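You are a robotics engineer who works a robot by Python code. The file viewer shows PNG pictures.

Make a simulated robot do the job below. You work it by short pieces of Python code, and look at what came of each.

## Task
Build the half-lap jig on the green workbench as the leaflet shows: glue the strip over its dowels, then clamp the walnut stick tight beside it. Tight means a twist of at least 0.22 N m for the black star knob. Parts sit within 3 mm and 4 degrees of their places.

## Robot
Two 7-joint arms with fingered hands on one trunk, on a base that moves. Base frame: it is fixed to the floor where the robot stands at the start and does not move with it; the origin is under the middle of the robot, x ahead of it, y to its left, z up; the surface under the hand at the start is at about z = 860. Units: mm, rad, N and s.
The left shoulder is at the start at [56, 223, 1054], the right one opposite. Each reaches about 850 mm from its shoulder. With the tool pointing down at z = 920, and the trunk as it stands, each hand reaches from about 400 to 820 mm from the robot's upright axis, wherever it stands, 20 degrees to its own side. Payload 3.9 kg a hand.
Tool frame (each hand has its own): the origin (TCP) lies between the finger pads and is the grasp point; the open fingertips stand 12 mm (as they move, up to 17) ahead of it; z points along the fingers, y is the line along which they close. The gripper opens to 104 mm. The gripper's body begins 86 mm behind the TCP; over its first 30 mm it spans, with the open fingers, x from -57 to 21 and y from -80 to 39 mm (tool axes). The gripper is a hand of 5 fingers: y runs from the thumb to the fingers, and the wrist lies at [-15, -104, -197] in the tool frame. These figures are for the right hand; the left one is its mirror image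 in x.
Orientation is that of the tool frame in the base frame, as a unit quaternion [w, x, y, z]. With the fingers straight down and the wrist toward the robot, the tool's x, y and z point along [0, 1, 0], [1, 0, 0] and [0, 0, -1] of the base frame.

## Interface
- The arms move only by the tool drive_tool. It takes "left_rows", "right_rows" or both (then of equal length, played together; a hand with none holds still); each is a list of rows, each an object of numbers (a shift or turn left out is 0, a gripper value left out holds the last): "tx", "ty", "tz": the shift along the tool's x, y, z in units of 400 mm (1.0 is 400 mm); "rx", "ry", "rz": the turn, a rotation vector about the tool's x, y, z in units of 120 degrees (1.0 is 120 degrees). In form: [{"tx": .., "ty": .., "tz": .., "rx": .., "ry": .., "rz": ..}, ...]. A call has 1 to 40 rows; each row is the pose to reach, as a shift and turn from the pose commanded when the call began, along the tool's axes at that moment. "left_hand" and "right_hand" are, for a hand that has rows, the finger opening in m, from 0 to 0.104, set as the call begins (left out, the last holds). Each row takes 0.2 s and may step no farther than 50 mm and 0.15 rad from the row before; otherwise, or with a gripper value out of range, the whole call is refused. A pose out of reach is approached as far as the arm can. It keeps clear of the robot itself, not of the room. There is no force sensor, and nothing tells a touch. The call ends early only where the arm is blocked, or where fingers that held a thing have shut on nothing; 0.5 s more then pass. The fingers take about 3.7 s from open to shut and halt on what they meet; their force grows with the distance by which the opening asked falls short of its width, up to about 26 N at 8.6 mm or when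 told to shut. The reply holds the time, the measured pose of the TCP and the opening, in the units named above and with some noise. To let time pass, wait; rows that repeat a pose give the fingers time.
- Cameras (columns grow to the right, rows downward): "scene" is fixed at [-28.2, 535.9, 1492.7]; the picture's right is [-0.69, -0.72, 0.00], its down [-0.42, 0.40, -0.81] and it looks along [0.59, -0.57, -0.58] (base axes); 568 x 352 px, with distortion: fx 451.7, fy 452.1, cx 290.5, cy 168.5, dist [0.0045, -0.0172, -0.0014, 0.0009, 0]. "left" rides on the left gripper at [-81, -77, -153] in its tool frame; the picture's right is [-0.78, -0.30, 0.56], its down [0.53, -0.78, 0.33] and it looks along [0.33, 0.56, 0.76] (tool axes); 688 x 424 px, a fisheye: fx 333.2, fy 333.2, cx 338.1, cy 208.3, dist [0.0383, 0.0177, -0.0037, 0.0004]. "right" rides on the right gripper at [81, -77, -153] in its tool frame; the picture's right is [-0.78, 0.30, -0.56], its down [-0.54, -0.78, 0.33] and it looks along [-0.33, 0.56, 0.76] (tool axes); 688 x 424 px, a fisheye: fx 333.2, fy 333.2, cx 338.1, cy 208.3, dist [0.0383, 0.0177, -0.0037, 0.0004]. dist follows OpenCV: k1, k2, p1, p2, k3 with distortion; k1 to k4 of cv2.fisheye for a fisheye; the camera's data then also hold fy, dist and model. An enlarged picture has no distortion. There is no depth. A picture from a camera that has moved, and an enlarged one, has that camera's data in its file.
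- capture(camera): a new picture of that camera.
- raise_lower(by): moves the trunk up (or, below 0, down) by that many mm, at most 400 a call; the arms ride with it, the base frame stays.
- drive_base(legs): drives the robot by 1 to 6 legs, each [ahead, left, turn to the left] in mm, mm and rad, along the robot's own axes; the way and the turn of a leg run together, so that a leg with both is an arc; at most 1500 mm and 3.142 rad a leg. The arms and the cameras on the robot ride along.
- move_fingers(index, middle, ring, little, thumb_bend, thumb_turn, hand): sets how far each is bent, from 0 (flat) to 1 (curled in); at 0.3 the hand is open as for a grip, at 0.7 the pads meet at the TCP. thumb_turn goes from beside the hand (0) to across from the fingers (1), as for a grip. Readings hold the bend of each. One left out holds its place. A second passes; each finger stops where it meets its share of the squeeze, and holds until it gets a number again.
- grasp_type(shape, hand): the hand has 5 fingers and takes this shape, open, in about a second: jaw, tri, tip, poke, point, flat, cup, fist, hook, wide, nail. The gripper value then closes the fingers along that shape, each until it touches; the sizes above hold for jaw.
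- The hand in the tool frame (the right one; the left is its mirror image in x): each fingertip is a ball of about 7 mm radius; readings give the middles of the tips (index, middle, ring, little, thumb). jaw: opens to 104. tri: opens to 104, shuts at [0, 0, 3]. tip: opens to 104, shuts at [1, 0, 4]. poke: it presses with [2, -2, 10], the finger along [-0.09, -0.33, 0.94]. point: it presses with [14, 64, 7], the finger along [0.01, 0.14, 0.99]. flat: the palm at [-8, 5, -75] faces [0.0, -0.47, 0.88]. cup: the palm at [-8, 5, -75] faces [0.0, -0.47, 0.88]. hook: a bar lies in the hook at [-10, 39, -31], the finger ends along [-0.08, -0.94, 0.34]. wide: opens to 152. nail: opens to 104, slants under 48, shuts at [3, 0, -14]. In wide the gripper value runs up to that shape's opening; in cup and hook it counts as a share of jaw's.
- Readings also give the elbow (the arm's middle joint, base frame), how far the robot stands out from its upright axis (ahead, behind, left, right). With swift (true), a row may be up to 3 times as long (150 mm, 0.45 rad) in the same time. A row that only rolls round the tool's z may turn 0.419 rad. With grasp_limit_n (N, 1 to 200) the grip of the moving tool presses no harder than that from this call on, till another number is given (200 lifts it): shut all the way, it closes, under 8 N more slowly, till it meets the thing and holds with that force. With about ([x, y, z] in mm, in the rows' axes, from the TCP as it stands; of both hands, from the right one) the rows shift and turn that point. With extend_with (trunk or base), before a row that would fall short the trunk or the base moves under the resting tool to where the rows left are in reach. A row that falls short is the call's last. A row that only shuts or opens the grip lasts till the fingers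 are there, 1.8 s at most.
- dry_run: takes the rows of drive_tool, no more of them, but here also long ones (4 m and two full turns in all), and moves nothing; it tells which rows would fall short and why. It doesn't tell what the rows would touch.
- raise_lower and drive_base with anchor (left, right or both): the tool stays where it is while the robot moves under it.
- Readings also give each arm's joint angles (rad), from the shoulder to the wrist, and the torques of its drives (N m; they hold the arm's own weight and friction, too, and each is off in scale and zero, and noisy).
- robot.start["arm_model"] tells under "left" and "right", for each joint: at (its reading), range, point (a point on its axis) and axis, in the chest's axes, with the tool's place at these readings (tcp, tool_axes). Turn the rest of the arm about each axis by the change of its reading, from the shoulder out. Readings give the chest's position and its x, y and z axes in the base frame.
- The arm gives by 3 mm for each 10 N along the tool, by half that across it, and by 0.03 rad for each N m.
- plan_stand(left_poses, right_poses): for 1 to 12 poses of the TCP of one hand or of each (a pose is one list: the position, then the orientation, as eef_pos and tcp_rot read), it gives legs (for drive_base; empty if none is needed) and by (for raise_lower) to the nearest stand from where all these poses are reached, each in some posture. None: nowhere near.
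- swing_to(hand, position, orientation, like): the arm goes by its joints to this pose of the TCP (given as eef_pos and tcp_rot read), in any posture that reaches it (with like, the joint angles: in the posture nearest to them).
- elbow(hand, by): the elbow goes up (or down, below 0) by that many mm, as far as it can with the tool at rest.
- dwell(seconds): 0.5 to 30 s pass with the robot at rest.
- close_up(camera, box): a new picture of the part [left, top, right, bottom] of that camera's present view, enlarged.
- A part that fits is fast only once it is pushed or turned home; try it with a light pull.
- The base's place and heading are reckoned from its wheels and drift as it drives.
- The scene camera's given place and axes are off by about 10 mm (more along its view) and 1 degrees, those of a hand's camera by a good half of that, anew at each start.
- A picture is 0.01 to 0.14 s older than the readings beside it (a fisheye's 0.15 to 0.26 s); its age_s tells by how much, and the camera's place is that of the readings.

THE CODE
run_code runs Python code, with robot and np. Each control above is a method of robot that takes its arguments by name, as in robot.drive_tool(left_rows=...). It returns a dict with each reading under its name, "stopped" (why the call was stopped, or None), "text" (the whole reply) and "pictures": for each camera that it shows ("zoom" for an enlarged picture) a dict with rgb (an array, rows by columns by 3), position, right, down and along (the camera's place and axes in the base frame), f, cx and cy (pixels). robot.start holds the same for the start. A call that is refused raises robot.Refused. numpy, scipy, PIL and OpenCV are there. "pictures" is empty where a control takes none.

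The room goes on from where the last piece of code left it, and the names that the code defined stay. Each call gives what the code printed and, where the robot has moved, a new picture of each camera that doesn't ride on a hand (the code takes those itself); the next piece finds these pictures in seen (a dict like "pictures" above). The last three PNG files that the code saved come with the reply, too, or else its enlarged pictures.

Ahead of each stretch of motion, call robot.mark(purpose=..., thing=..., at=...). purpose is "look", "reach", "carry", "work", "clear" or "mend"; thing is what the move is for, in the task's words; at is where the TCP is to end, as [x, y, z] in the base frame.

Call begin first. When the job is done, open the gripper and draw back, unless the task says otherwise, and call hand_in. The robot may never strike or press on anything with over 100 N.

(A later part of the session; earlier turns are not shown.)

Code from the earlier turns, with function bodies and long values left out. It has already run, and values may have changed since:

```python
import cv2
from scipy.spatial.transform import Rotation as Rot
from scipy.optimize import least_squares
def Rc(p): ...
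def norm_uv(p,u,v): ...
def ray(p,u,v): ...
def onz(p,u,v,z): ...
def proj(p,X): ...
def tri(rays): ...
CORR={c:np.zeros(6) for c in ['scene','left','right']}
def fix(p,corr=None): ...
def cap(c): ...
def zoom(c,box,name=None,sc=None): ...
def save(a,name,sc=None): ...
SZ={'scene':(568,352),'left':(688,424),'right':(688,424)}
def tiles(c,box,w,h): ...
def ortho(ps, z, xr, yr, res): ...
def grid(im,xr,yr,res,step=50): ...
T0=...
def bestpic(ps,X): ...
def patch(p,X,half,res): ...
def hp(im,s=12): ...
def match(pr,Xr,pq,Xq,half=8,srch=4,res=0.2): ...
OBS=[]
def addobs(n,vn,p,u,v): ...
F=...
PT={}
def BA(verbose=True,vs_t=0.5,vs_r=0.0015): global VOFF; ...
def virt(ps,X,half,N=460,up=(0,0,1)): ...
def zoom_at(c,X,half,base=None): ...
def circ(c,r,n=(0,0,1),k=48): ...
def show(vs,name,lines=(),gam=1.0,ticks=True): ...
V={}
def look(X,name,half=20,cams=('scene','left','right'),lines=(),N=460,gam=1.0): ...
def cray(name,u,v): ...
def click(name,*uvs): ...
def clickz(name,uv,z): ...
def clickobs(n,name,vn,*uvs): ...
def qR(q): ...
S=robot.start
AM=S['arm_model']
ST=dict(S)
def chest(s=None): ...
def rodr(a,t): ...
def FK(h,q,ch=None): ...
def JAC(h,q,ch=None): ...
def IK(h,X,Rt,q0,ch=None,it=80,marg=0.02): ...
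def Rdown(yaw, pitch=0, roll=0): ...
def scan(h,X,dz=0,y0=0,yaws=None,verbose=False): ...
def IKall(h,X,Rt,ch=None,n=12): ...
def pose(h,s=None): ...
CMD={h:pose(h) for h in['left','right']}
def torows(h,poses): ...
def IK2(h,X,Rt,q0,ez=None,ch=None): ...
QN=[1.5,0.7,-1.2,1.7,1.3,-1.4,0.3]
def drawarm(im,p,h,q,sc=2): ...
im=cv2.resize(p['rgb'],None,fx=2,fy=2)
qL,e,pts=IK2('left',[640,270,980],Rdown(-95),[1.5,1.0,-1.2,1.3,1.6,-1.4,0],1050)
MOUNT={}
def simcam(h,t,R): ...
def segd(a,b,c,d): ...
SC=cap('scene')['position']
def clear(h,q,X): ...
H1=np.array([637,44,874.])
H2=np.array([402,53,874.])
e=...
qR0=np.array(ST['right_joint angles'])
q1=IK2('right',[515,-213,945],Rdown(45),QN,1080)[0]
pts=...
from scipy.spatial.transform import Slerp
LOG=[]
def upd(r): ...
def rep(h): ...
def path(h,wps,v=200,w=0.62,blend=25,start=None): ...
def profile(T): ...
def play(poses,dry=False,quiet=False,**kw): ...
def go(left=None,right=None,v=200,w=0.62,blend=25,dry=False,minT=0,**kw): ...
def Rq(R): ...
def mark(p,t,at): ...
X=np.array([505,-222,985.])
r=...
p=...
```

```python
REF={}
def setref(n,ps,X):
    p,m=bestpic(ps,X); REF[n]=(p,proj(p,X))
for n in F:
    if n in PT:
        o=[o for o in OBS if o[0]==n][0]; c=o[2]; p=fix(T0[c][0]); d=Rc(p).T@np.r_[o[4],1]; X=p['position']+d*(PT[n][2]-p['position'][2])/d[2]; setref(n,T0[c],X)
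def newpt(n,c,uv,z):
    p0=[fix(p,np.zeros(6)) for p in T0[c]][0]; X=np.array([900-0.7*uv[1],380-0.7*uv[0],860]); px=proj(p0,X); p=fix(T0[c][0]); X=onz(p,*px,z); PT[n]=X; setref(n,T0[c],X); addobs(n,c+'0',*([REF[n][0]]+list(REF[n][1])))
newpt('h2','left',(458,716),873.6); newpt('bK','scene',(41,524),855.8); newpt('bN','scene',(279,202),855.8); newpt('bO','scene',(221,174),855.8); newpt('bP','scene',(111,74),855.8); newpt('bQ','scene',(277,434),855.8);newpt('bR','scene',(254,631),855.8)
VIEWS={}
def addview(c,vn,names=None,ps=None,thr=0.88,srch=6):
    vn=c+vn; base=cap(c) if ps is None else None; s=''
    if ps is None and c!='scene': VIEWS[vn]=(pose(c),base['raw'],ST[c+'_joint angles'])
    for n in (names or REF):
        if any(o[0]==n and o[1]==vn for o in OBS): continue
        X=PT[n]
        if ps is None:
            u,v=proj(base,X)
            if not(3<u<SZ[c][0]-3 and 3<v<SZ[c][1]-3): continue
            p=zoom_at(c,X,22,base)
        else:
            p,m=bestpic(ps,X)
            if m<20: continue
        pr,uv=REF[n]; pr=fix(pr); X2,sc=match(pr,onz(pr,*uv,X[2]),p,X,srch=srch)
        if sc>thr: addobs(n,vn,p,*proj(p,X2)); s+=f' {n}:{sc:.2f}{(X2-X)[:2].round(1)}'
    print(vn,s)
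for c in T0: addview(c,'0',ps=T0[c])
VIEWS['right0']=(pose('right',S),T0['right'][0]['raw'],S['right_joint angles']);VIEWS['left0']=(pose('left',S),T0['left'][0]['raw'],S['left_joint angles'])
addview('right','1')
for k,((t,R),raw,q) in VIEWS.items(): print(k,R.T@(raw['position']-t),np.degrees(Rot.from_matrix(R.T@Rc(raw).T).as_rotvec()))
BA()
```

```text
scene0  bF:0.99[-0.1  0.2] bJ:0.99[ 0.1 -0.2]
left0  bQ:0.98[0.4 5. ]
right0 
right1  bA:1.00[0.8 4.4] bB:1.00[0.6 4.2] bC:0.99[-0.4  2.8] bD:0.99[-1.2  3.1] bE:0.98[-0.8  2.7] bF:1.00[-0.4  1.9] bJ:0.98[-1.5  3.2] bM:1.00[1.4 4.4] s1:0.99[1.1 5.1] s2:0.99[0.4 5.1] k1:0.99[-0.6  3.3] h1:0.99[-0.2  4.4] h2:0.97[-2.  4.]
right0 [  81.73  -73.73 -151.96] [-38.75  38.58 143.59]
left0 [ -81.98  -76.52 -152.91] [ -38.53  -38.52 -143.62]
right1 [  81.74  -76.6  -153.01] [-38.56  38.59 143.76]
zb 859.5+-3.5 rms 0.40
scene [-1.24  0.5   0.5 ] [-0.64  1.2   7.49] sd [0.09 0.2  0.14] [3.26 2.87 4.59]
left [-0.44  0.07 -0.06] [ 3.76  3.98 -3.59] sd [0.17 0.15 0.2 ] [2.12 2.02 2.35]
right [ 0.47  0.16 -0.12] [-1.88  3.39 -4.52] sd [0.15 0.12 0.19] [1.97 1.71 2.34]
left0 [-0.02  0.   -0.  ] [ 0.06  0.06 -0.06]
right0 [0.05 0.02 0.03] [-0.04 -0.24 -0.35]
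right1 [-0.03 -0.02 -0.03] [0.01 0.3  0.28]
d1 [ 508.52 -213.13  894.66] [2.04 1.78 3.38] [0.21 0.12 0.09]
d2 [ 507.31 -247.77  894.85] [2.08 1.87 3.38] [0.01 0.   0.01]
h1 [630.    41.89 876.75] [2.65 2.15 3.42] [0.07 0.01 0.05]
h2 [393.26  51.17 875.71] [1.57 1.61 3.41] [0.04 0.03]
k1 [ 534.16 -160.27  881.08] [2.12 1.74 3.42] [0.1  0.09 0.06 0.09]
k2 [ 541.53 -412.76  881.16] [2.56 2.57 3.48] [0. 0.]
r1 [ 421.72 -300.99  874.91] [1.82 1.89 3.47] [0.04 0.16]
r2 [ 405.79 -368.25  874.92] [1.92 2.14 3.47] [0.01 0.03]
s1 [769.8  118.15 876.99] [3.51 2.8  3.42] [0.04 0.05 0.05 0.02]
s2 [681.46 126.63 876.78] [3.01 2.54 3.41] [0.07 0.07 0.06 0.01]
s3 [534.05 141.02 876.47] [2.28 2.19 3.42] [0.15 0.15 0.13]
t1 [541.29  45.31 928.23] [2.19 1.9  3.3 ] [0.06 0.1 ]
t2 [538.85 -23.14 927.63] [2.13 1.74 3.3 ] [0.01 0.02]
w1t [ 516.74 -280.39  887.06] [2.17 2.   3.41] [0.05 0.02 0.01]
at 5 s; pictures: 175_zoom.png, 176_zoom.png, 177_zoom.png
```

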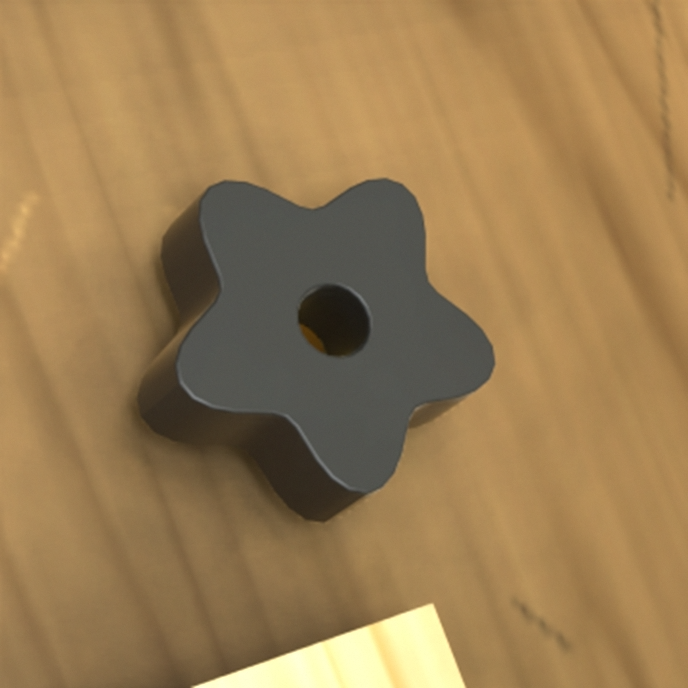

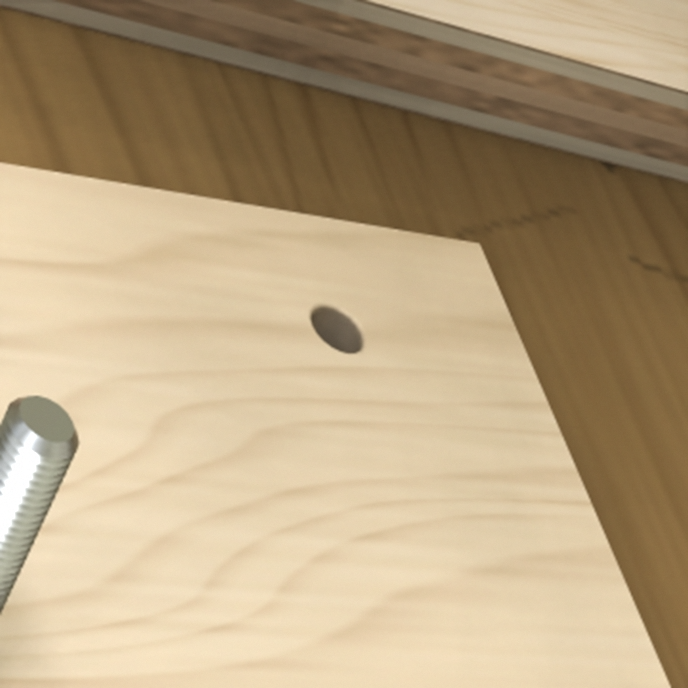

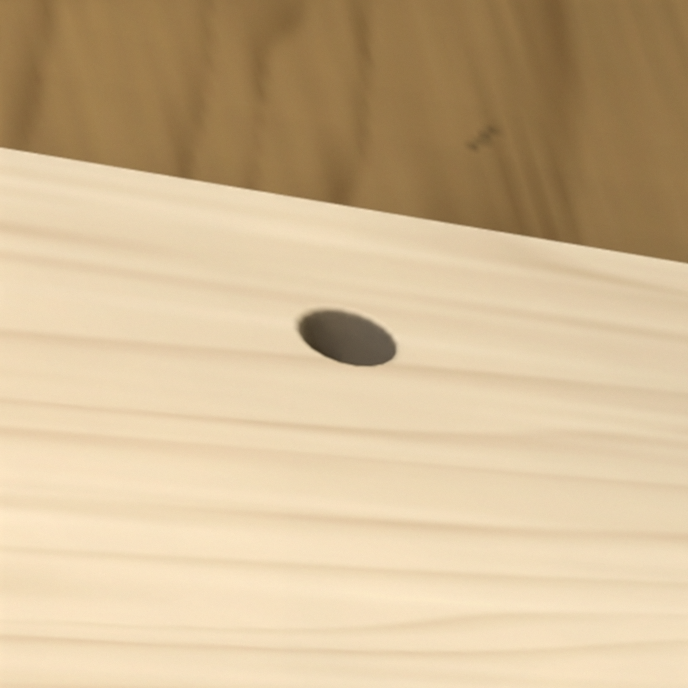

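```python
OBS[:]=[o for o in OBS if not(o[0]=='bQ' and o[1]=='left0')]
CMD['left']=(np.array([578,-13,1107.7]),Rdown(0))
a=dict(left=[([560,285,985],Rdown(-70))],right=[([510,-213,920],Rdown(45))])
go(**a,dry=True)
mark('reach','first dowel',[510,-213,920])
go(**a,right_hand=0.032,left_hand=0.104)
print(ST['right_fingertips'],ST['right_bend'])
addview('right','2'); addview('left','2'); addview('scene','0')
for k,((t,R),raw,q) in VIEWS.items(): print(k,R.T@(raw['position']-t),np.degrees(Rot.from_matrix(R.T@Rc(raw).T).as_rotvec()))
BA()
def tips(h):
    t,R=pose(h); return np.array(ST[h+'_fingertips'])@R.T+t
look([509,-213,905],'a',35,cams=('scene','right'),N=680,lines=[x for x in tips('right')]+[PT['d1']]);
save(cap('left')['rgb'],'left',2)
```

```text
every row is in reach
t=8.2 left [558.9 284.5 986. ] err [-1.1 -0.5  1. ] [-0.4   0.28  0.04] open 103.8 q [ 1.46  0.76 -0.61  1.32  1.62 -1.78 -0.7 ] elbow [296.9, 438.5, 1004.0]
t=8.2 right [ 510.7 -213.   919.6] err [ 0.7  0.  -0.4] [-0.06  0.15 -0.28] open 32.0 q [ 1.68  1.07 -1.29  1.9   1.58 -1.15  0.05] elbow [233.0, -501.4, 1051.4]
[[9.0, 22.8, 3.8], [-9.5, 22.4, 4.0], [-25.0, -6.6, -54.8], [-36.3, -7.3, -62.8], [-0.2, -23.6, 3.3]] [0.57, 0.58, 0.95, 0.96, 0.58, 1.0]
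right2  bA:0.99[-2.3 -4.1] bB:0.99[-2.1 -3.7] bD:0.99[ 1.  -1.9] bF:0.99[-0.4  1. ] bJ:0.97[ 2.1 -1.7] bM:1.00[-2.9 -4. ] s1:0.99[-3.  -5.3] k1:0.99[ 0.1 -1.9] h1:0.99[-1.3 -4.7]
left2  bR:0.98[-2.2  5.9]
scene0  bB:0.99[-0.1  0.2] h1:0.99[-0.4  0.3] h2:0.97[ 0.5 -0.7]
right0 [  81.73  -73.73 -151.96] [-38.75  38.58 143.59]
left0 [ -81.98  -76.52 -152.91] [ -38.53  -38.52 -143.62]
right1 [  81.74  -76.6  -153.01] [-38.56  38.59 143.76]
right2 [  82.02  -76.68 -152.21] [-38.77  38.58 143.55]
left2 [ -80.91  -77.13 -151.52] [ -38.8   -38.36 -143.53]
zb 854.6+-2.8 rms 0.08
scene [-1.32  0.56  0.61] [-6.61  1.11 -0.33] sd [0.09 0.11 0.07] [1.97 2.66 2.39]
left [-0.41  0.01  0.12] [ 2.6   0.14 -1.42] sd [0.13 0.12 0.13] [1.7  1.21 2.18]
right [0.42 0.14 0.06] [-0.25  3.16 -2.96] sd [0.09 0.09 0.1 ] [1.67 1.31 2.15]
left0 [-0.02 -0.01  0.  ] [-0.03 -0.03  0.02]
left2 [-0.    0.01  0.  ] [ 0.07  0.03 -0.05]
right0 [0.05 0.02 0.01] [ 0.04 -0.19 -0.31]
right1 [-0.04  0.01 -0.05] [0.39 0.75 1.57]
right2 [ 0.01 -0.02  0.05] [-0.43 -0.51 -1.31]
d1 [ 513.09 -213.96  890.28] [0.83 0.91 2.8 ] [0.22 0.11 0.09]
d2 [ 511.78 -249.01  890.43] [0.88 0.95 2.8 ] [0.02 0.01 0.01]
h1 [636.84  44.04 872.27] [0.74 0.83 2.79] [0.1  0.01 0.04 0.03 0.21]
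h2 [397.1   53.65 871.97] [0.73 0.82 2.79] [0.1  0.07 0.11]
k1 [ 539.18 -160.5   876.55] [0.78 0.86 2.79] [0.08 0.11 0.07 0.16 0.05]
k2 [ 545.98 -415.98  876.35] [1.24 1.25 2.87] [0.02 0.06]
r1 [ 425.   -302.61  870.26] [0.97 1.04 2.83] [0.05 0.18]
r2 [ 408.7  -370.6   870.22] [1.07 1.16 2.85] [0.01 0.05]
s1 [778.68 120.98 872.61] [0.94 1.02 2.8 ] [0.03 0.07 0.06 0.03 0.06]
s2 [689.17 129.74 872.49] [0.82 0.92 2.8 ] [0.05 0.02 0.02 0.02]
s3 [539.84 144.61 872.31] [0.73 0.82 2.8 ] [0.16 0.11 0.1 ]
t1 [546.94  47.55 924.53] [0.7  0.8  2.83] [0.05 0.08]
t2 [544.27 -21.81 923.88] [0.7  0.77 2.81] [0.   0.01]
w1t [ 521.25 -282.01  882.48] [0.93 1.   2.8 ] [0.04 0.02 0.02]
at 8 s; pictures: scene, a.png, left.png
```

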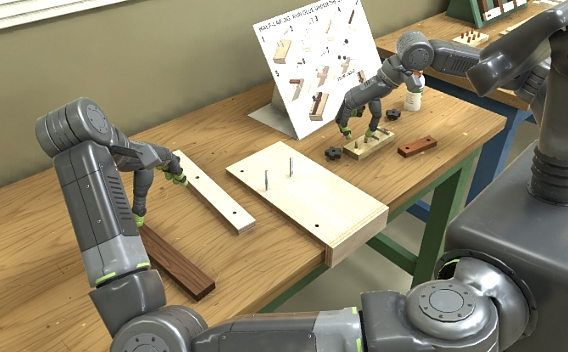

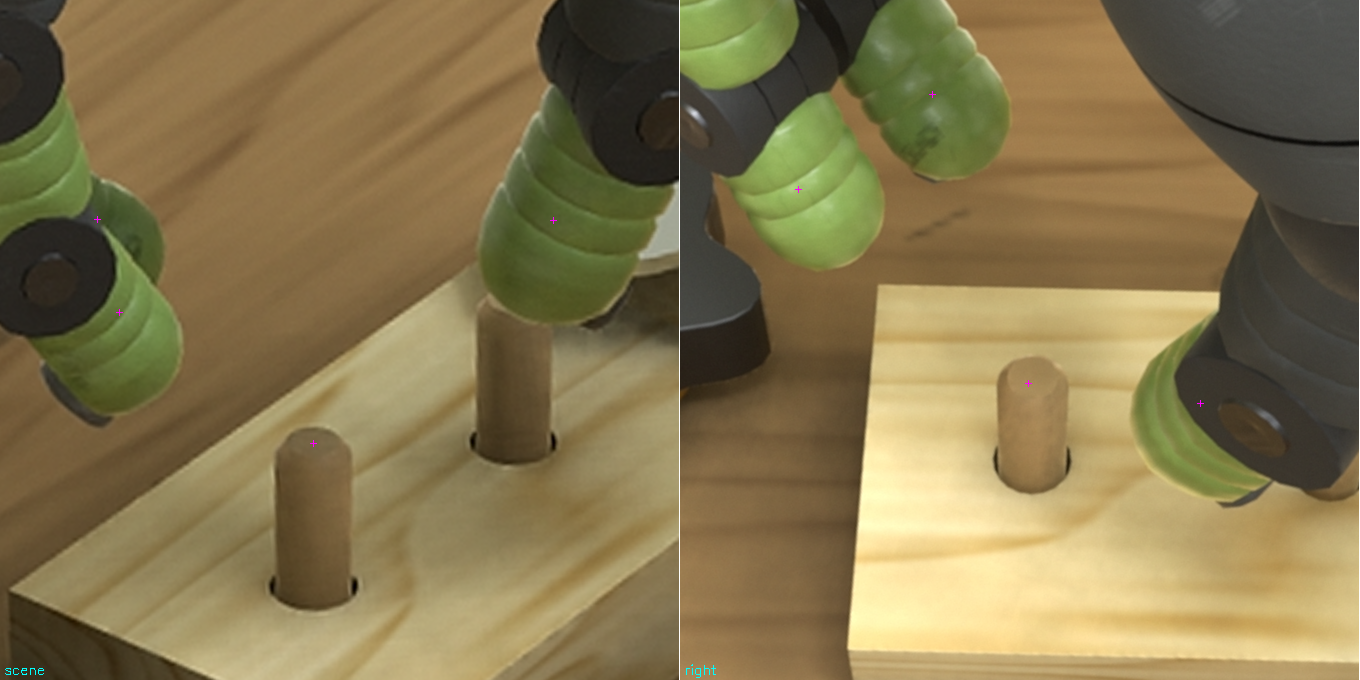

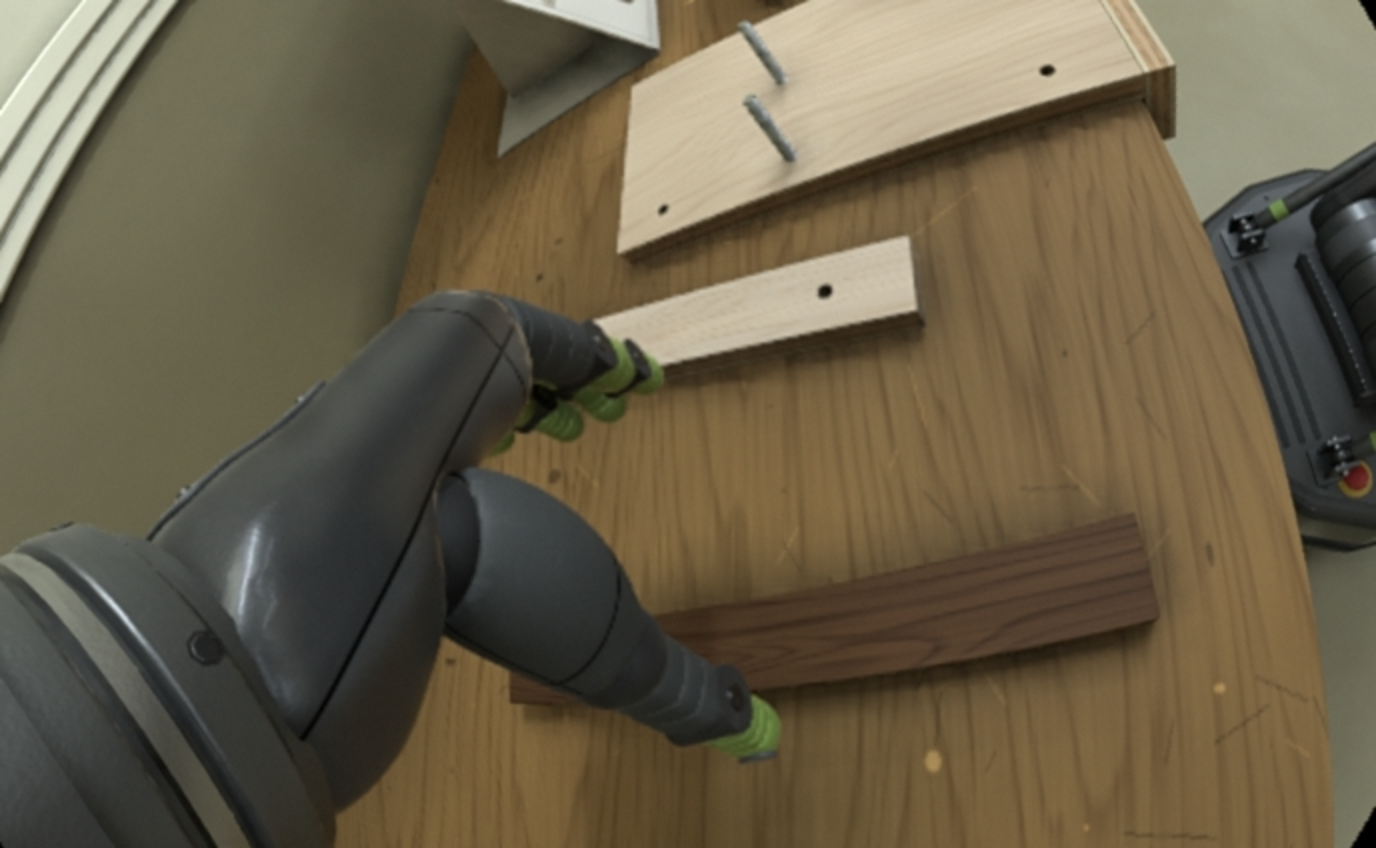

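```python
OBS[:]=[o for o in OBS if not(o[1] in('left2','right2'))]
def refresh():
    for n in REF:
        if len({o[1] for o in OBS if o[0]==n})<2:
            pr,uv=REF[n]; PT[n]=onz(fix(pr),*uv,PT['zb'] if n[0]=='b' else PT[n][2])
refresh()
for h in('left','right'): print(h,VIEWS[h+'2'][1]['position'],cap(h)['raw']['position'])
addview('right','2'); addview('left','2')
BA(vs_t=1.2,vs_r=0.002)
look([511,-213,905],'a',35,cams=('scene','right'),N=680,lines=[x for x in tips('right')]+[PT['d1']]);
look(PT['h2'],'b',12,lines=[PT['h2'],circ(PT['h2'],4.2)]);
look(PT['h1'],'c',12,lines=[PT['h1'],circ(PT['h1'],4.2)]);
```

```text
left [ 457.2  330.3 1137.7] [ 457.2  330.3 1137.7]
right [ 398.9 -208.5 1072.1] [ 398.9 -208.5 1072.1]
right2  bA:1.00[-0.5 -1.5] bB:1.00[-0.4 -1.3] bD:0.99[ 0.7 -0.8] bF:1.00[0.4 0.2] bJ:0.97[ 1.1 -0.7] bM:1.00[-0.7 -1.4] s1:0.99[-1. -2.] k1:0.99[ 0.4 -0.7] h1:0.99[-0.2 -1.8]
left2  bA:0.99[-0.   1.1] bB:0.99[0.  1.1] s3:0.97[0.2 1.3] h1:0.99[0.1 1.2] h2:0.96[0.3 0.7] bK:0.99[0.1 0.7] bN:0.99[-0.4  1.1] bP:1.00[-0.7  1. ] bQ:0.99[0.1 0.9] bR:0.98[0.2 1.8]
zb 853.9+-3.0 rms 0.09
scene [-1.32  0.57  0.59] [-7.49  1.59 -0.37] sd [0.06 0.14 0.1 ] [2.6  2.57 3.46]
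left [-0.46  0.01  0.13] [ 2.23 -0.55 -0.82] sd [0.13 0.11 0.15] [1.91 1.59 2.32]
right [0.42 0.1  0.04] [ 0.15  2.88 -2.22] sd [0.12 0.1  0.14] [2.   1.87 2.35]
left0 [-0.    0.   -0.01] [0.05 0.05 0.24]
left2 [-0.03 -0.    0.02] [ 0.15 -0.1  -0.32]
right0 [ 0.04  0.04 -0.01] [-0.12 -0.47 -0.55]
right1 [-0.01 -0.01 -0.04] [0.51 1.07 1.76]
right2 [ 0.   -0.02  0.05] [-0.38 -0.34 -1.4 ]
d1 [ 513.91 -213.86  889.67] [1.42 1.51 2.95] [0.2  0.1  0.08]
d2 [ 512.61 -248.94  889.82] [1.48 1.59 2.95] [0.01 0.01 0.01]
h1 [637.63  44.42 871.62] [1.26 1.23 2.96] [0.1  0.03 0.03 0.22 0.01 0.05]
h2 [397.74  53.87 871.53] [1.3  1.27 2.96] [0.12 0.1  0.13 0.1 ]
k1 [ 539.99 -160.35  875.94] [1.35 1.39 2.96] [0.08 0.12 0.08 0.14 0.03]
k2 [ 546.87 -416.08  875.76] [1.88 2.07 3.03] [0.01 0.05]
r1 [ 425.77 -302.64  869.63] [1.64 1.75 3.  ] [0.04 0.18]
r2 [ 409.47 -370.72  869.59] [1.78 1.95 3.02] [0.01 0.05]
s1 [779.51 121.43 871.94] [1.54 1.44 2.97] [0.02 0.07 0.06 0.02 0.05]
s2 [689.97 130.18 871.84] [1.36 1.33 2.97] [0.04 0.05 0.01 0.01]
s3 [540.56 145.1  871.63] [1.22 1.24 2.96] [0.16 0.05 0.12 0.02]
t1 [547.7   47.89 923.96] [1.2  1.2  2.95] [0.06 0.1 ]
t2 [545.06 -21.53 923.31] [1.22 1.2  2.94] [0.01 0.01]
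w1t [ 522.1  -281.98  881.86] [1.54 1.67 2.96] [0.05 0.01 0.01]
at 8 s; pictures: a.png, b.png, c.png
```

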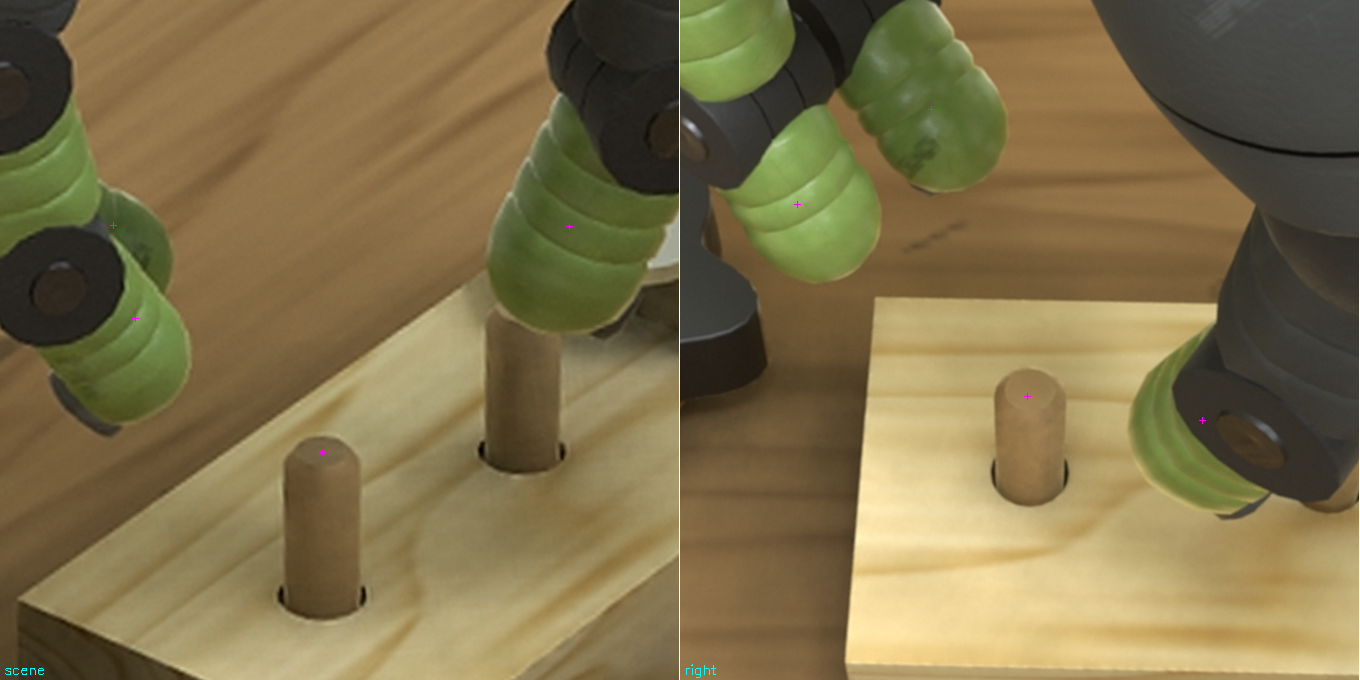

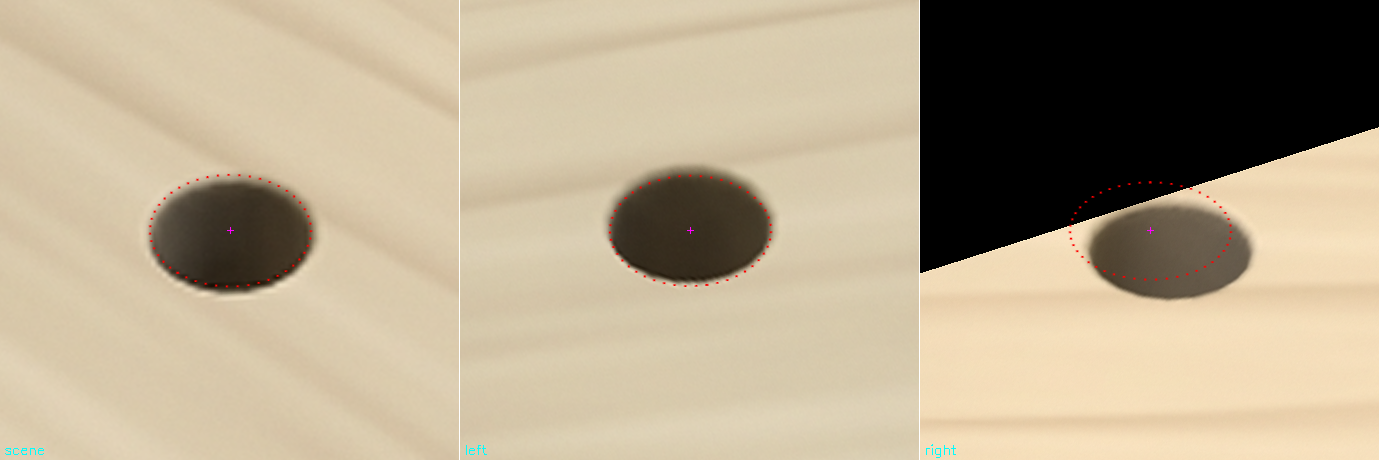

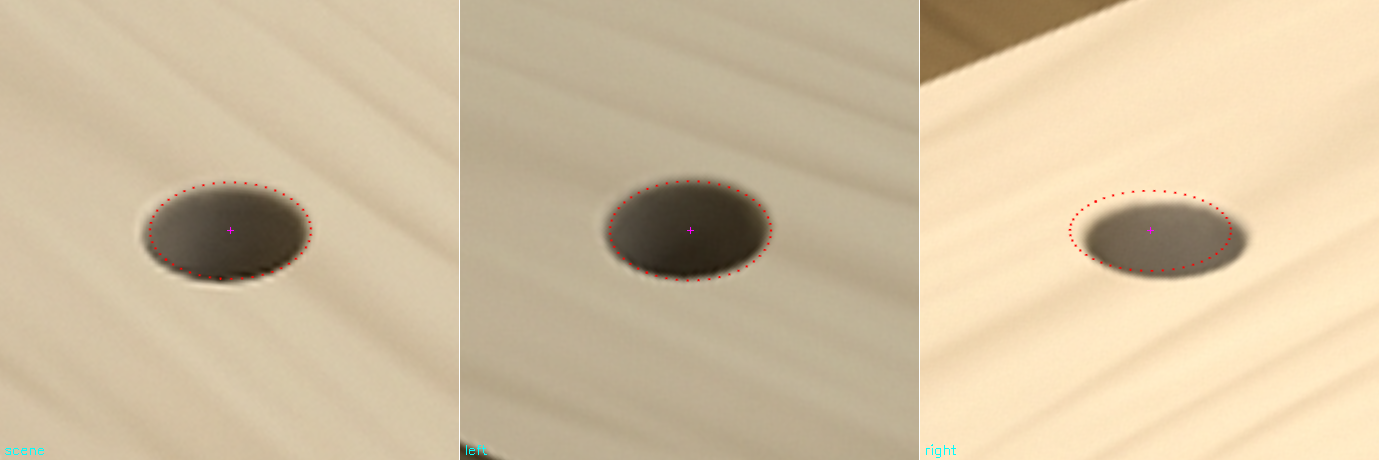

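```python
VO={}
def vkey(p):
    r=p['raw'] if 'raw' in p else p
    return (p['cam'],)+tuple(np.round(np.r_[r['position'],r['along']*1000],1))
_fix0=fix
def fix(p,corr=None):
    if corr is None: corr=CORR[p['cam']]+VO.get(vkey(p),0)
    return _fix0(p,corr)
for k,((t,R),raw,q) in VIEWS.items(): VO[vkey(dict(raw=raw,cam=k[:-1]))]=VOFF[k]
def rel(name,Xref,*pairs):
    rs=[]
    for a,b in pairs:
        o,d=cray(name,*b)
        if a is not None:
            _,d0=cray(name,*a); e=np.array(Xref)-o; o=o+e-(e@d0)*d0
        rs.append((o,d))
    return tri(rs)
t,R=pose('right')
for i,a,b in[(0,(128,360),(815,217)),(1,(112,255),(945,131)),(4,(562,262),(1215,430))]:
    X,e=rel('a',PT['d1'],((322,452),a),((1029,392),b)); print(i,X,e,'world-reading',X-tips('right')[i],'tool',R.T@(X-tips('right')[i]))
c=tips('right')
look([511,-213,908],'a',38,lines=[x for x in c]+[PT['d1']]);
look([505,-225,950],'b',90,cams=('scene',),N=800);
```

```text
0 [ 522.64 -191.65  909.63] [0.3536661895182334, 0.35366618951802853] world-reading [ 2.09 -1.08 -6.12] tool [-2.24  0.74  6.11]
1 [ 534.   -205.07  910.77] [0.27599529567845055, 0.27599529567822784] world-reading [ 0.71 -1.08 -4.76] tool [-1.27 -0.24  4.76]
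4 [ 496.02 -231.46  910.44] [0.010046063771923552, 0.010046063772021692] world-reading [ 1.96 -1.71 -5.92] tool [-2.6   0.21  5.92]
left out of view 385.5419462364016 -53.29960021622969
at 8 s; pictures: a.png, b.png
```

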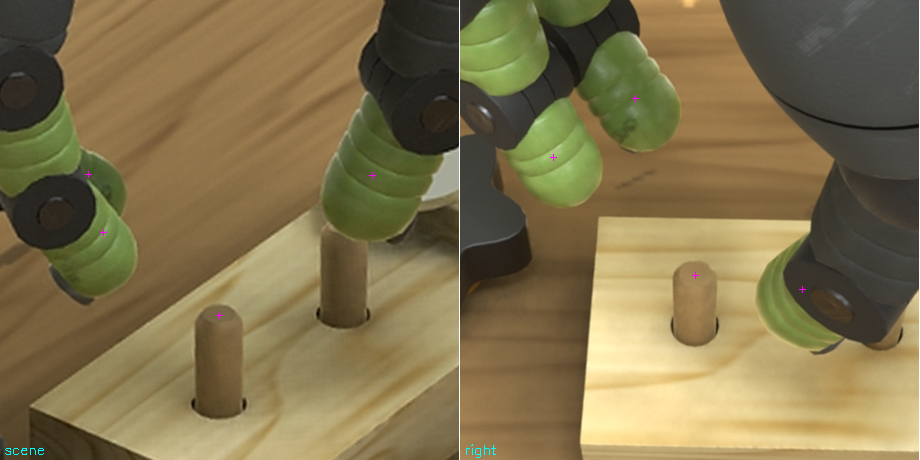

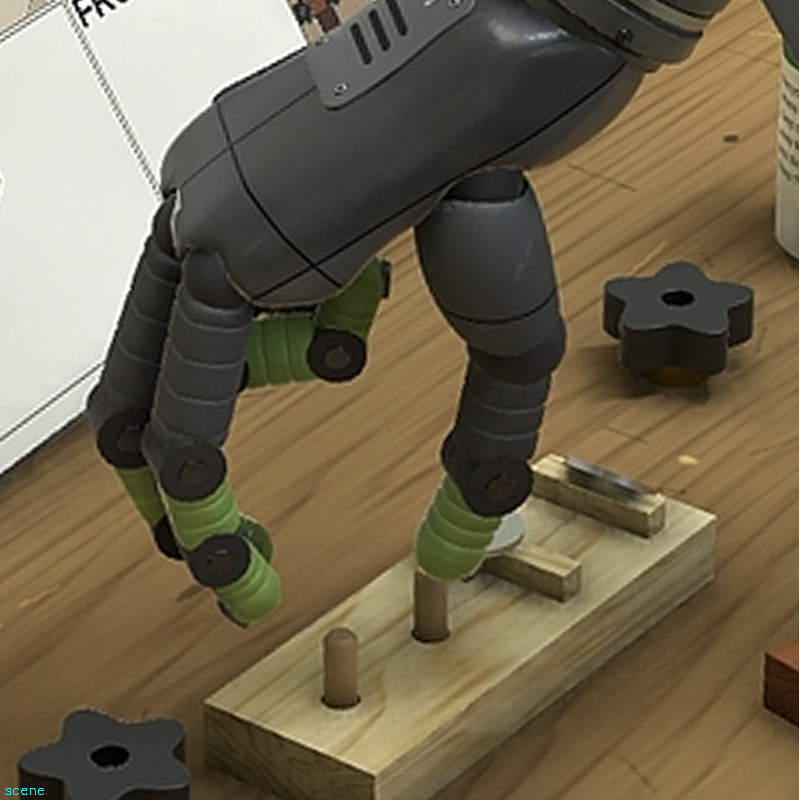

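```python
mark('reach','first dowel',[510,-214,894.4])
go(right=[([510,-214,894.4],Rdown(45))],v=60,right_hand=0.016)
print(ST['right_fingertips'])
OFF={'right':np.array([1.6,-1.3,-5.6])}
look([513,-214,885],'a',25,cams=('scene','right'),N=680,lines=[x+OFF['right'] for x in tips('right')]+[PT['d1']]);
```

```text
t=9.5 right [ 510.  -213.8  895.1] err [0.  0.2 0.7] [-0.02  0.26  0.18] open 16.6 q [ 1.62  1.08 -1.31  1.91  1.55 -1.1   0.04] elbow [226.9, -501.3, 1039.2]
[[8.4, 14.2, 4.2], [-8.2, 13.3, 3.2], [-25.7, -6.7, -55.7], [-36.3, -7.3, -62.8], [0.1, -15.6, 2.5]]
at 9 s; pictures: scene, a.png
```

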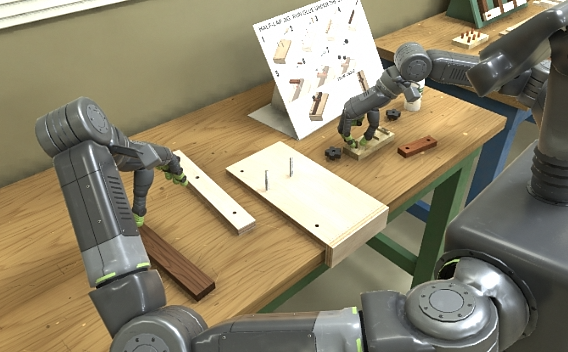

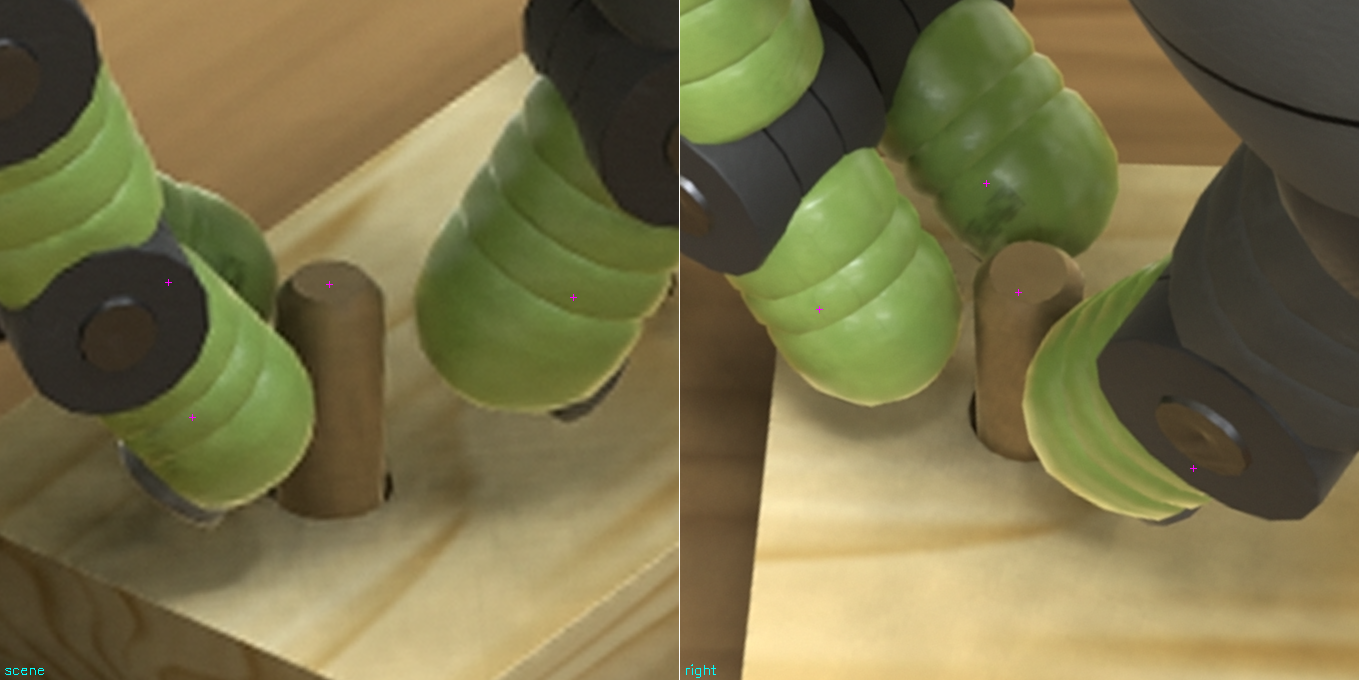

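```python
def grip(h,w,lim=None,n=1):
    kw={h+'_hand':w}
    if lim: kw['grasp_limit_n']=lim
    r=play({h:[CMD[h]]*n},**kw); print(ST[h+'_fingertips'],ST[h+'_bend']); return r
r=grip('right',0,15)
look([513,-214,885],'a',25,cams=('scene','right'),N=680,lines=[x+OFF['right'] for x in tips('right')]+[PT['d1']]);
```

```text
t=11.0 right [ 508.  -213.6  895.2] err [-2.   0.4  0.8] [-0.06  0.15  0.08] open 0.0 q [ 1.63  1.08 -1.31  1.91  1.55 -1.1   0.04] elbow [225.4, -503.4, 1039.7]
[[8.0, 3.2, 2.5], [-9.9, 2.1, 1.6], [-23.8, -7.2, -60.8], [-36.5, -6.9, -66.3], [-0.3, -0.8, 0.7]] [0.71, 0.72, 0.98, 1.0, 0.72, 1.0]
at 11 s; pictures: scene, a.png
```

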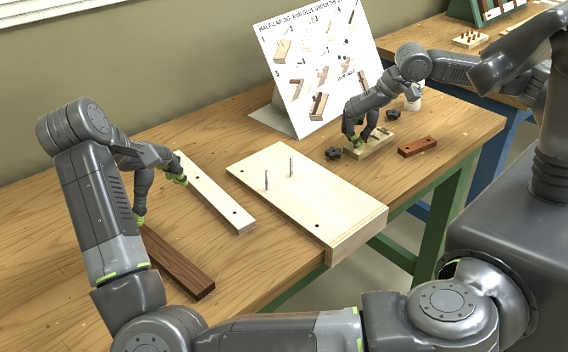

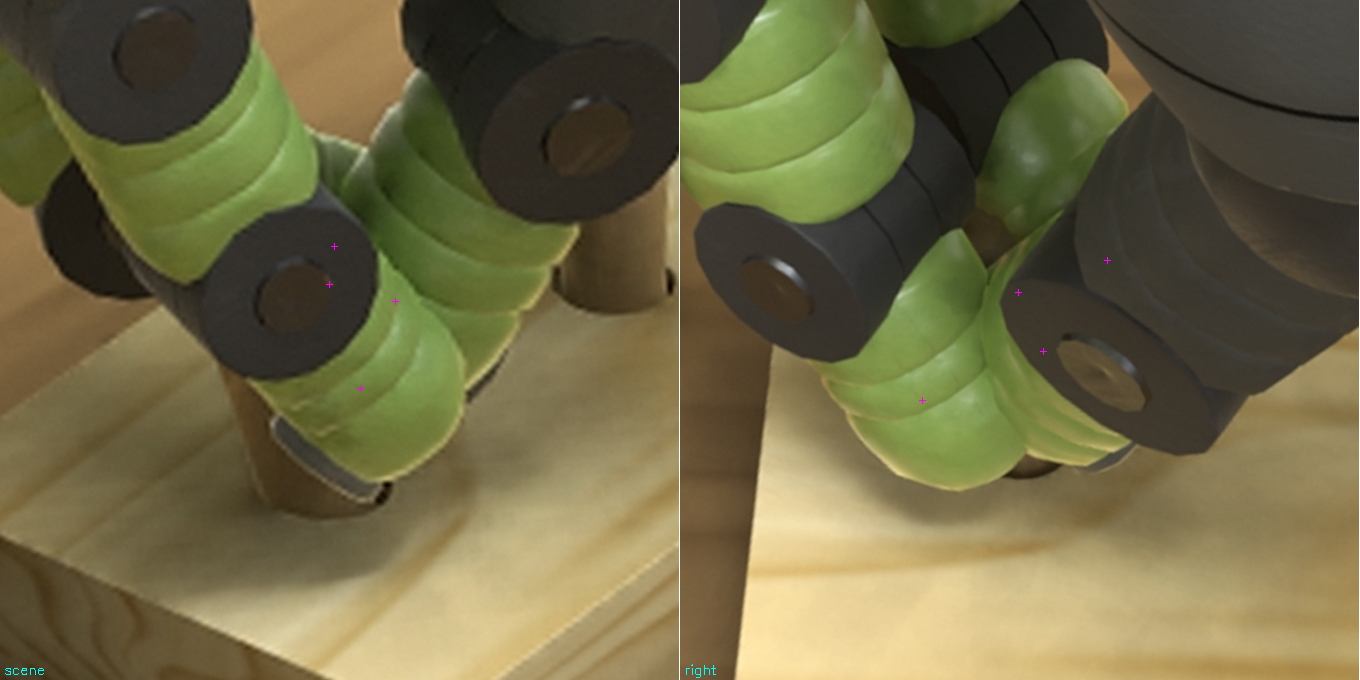

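```python
look([515,-212,882],'a',16,cams=('scene','right'),N=680,gam=0.6);
look([513,-250,882],'b',75,cams=('scene','right'),N=680,lines=[PT['d2'],PT['w1t']]);
print(ST['right_joint torques'],LOG[-2]['right_joint torques'])
p=zoom('left',[300,0,480,30],'c')
```

```text
[10.56, -0.28, 5.2, 0.64, -0.06, 1.19, -0.07] [11.07, 0.9, 5.04, 0.9, -0.01, 0.8, -0.07]
at 11 s; pictures: a.png, b.png, c.png
```

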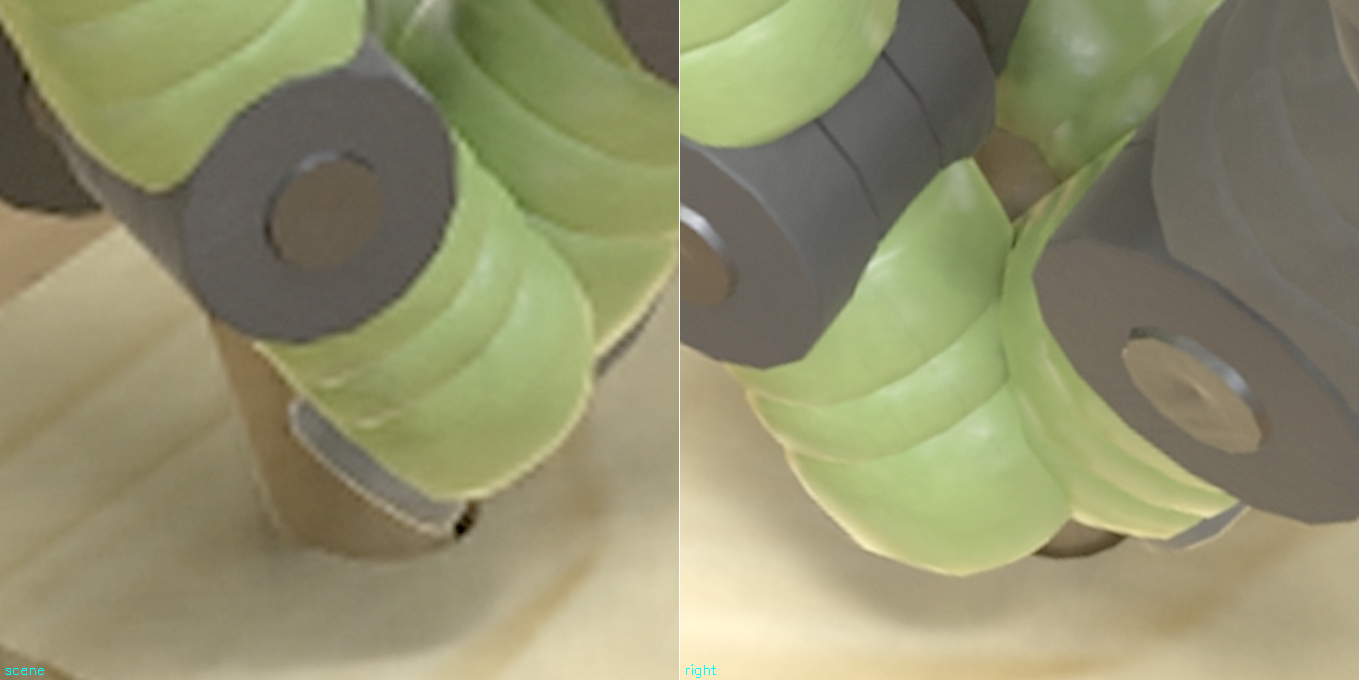

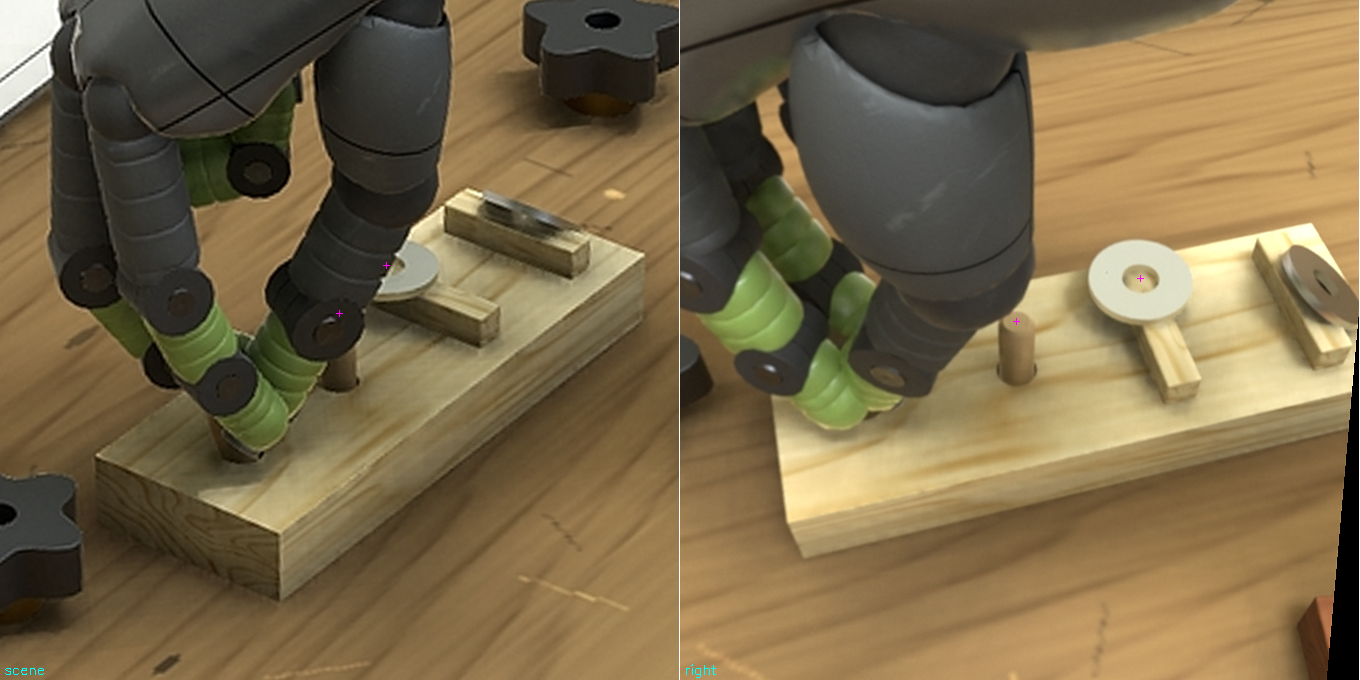

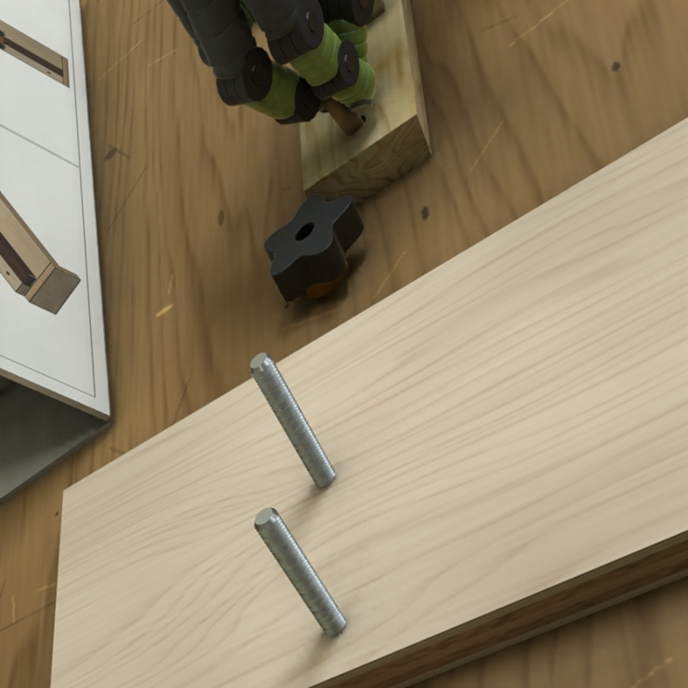

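```python
mark('mend','first dowel',[510,-214,912])
r=grip('right',0.028)
look([513,-214,885],'a',25,cams=('scene','right'),N=680,lines=[x+OFF['right'] for x in tips('right')]+[PT['d1']]);
```

```text
t=12.2 right [ 510.1 -213.1  894.8] err [0.1 0.9 0.4] [-0.06  0.15  0.23] open 28.4 q [ 1.62  1.08 -1.31  1.91  1.55 -1.1   0.04] elbow [227.1, -503.8, 1039.9]
[[8.7, 20.2, 4.0], [-9.1, 22.1, 4.0], [-25.0, -7.1, -55.3], [-36.2, -8.3, -62.6], [0.1, -21.9, 2.6]] [0.59, 0.59, 0.95, 0.96, 0.59, 1.0]
at 12 s; pictures: scene, a.png
```

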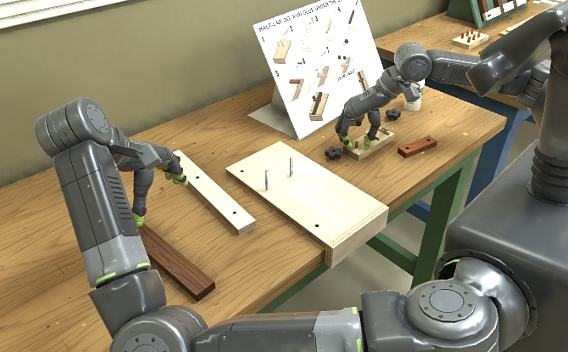

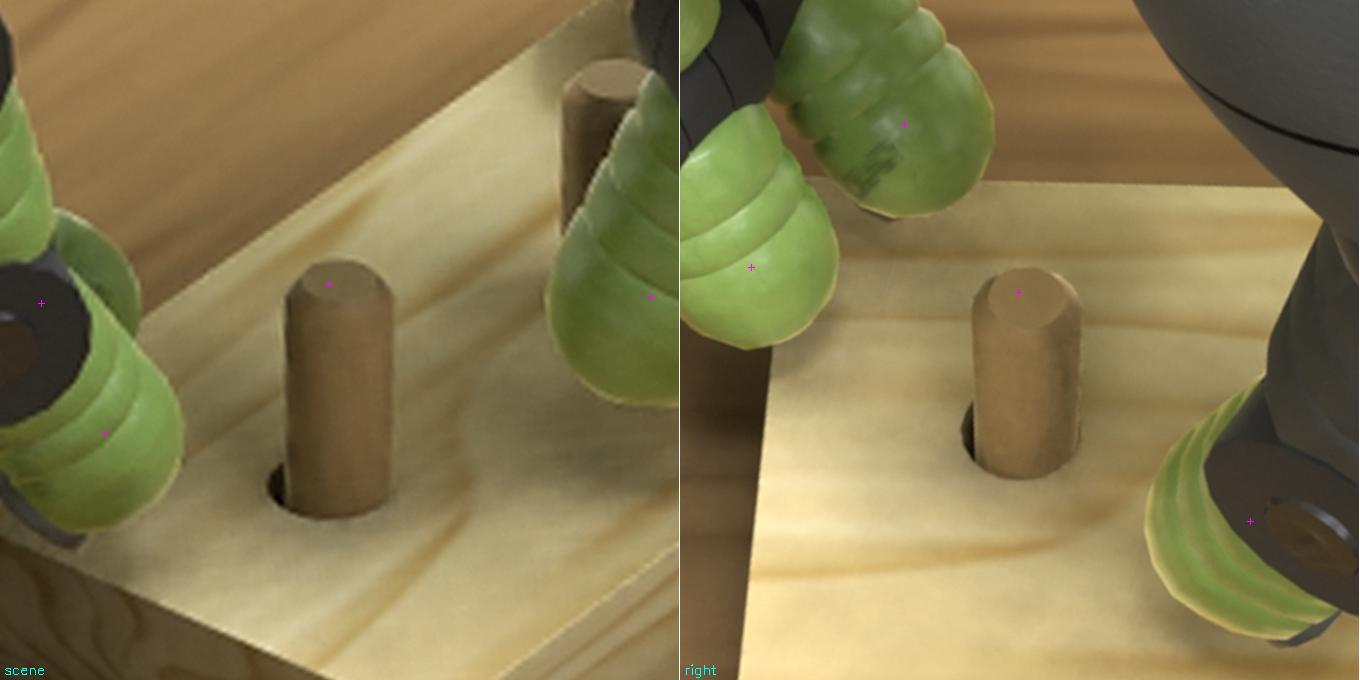

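```python
go(right=[([510.5,-213.5,914],Rdown(45))],v=80)
upd(robot.grasp_type(shape='tip',hand='right')); print(ST['right_fingertips'],ST['right_bend'])
mark('reach','first dowel',[512,-214,894.4])
go(right=[([511.8,-213.8,905],Rdown(45))],minT=2.6,right_hand=0.024); print(ST['right_fingertips'],ST['right_bend'])
look([513,-214,890],'a',30,cams=('scene','right'),N=680,lines=[x+OFF['right'] for x in tips('right')]+[PT['d1']]);
p=zoom('left',[300,0,480,30]); V['c']=[virt(p,[513,-214,890],40,600)]; show(V['c'],'c',[x+OFF['right'] for x in tips('right')]+[PT['d1']],0.6)
```

```text
t=13.2 right [ 509.9 -213.8  913.8] err [-0.6 -0.3 -0.2] [0.04 0.11 0.08] open 28.3 q [ 1.66  1.07 -1.29  1.9   1.58 -1.14  0.04] elbow [228.6, -499.8, 1047.1]
[[0.8, 56.2, 3.4], [-9.6, -3.2, -44.9], [-25.0, -7.1, -55.3], [-36.2, -8.3, -62.6], [0.0, -57.8, 2.3]] [0.32, 0.92, 0.95, 0.96, 0.32, 0.99]
t=18.7 right [ 511.9 -214.9  904.5] err [ 0.1 -1.1 -0.5] [0.09 0.21 0.23] open 24.3 q [ 1.64  1.07 -1.29  1.9   1.57 -1.13  0.03] elbow [232.3, -502.0, 1042.7]
[[-0.2, 19.0, 4.8], [-9.3, -3.4, -46.9], [-25.0, -7.1, -55.3], [-36.3, -8.5, -62.3], [-0.8, -19.6, 2.6]] [0.6, 0.93, 0.95, 0.96, 0.6, 1.0]
at 19 s; pictures: scene, a.png, c.png
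```

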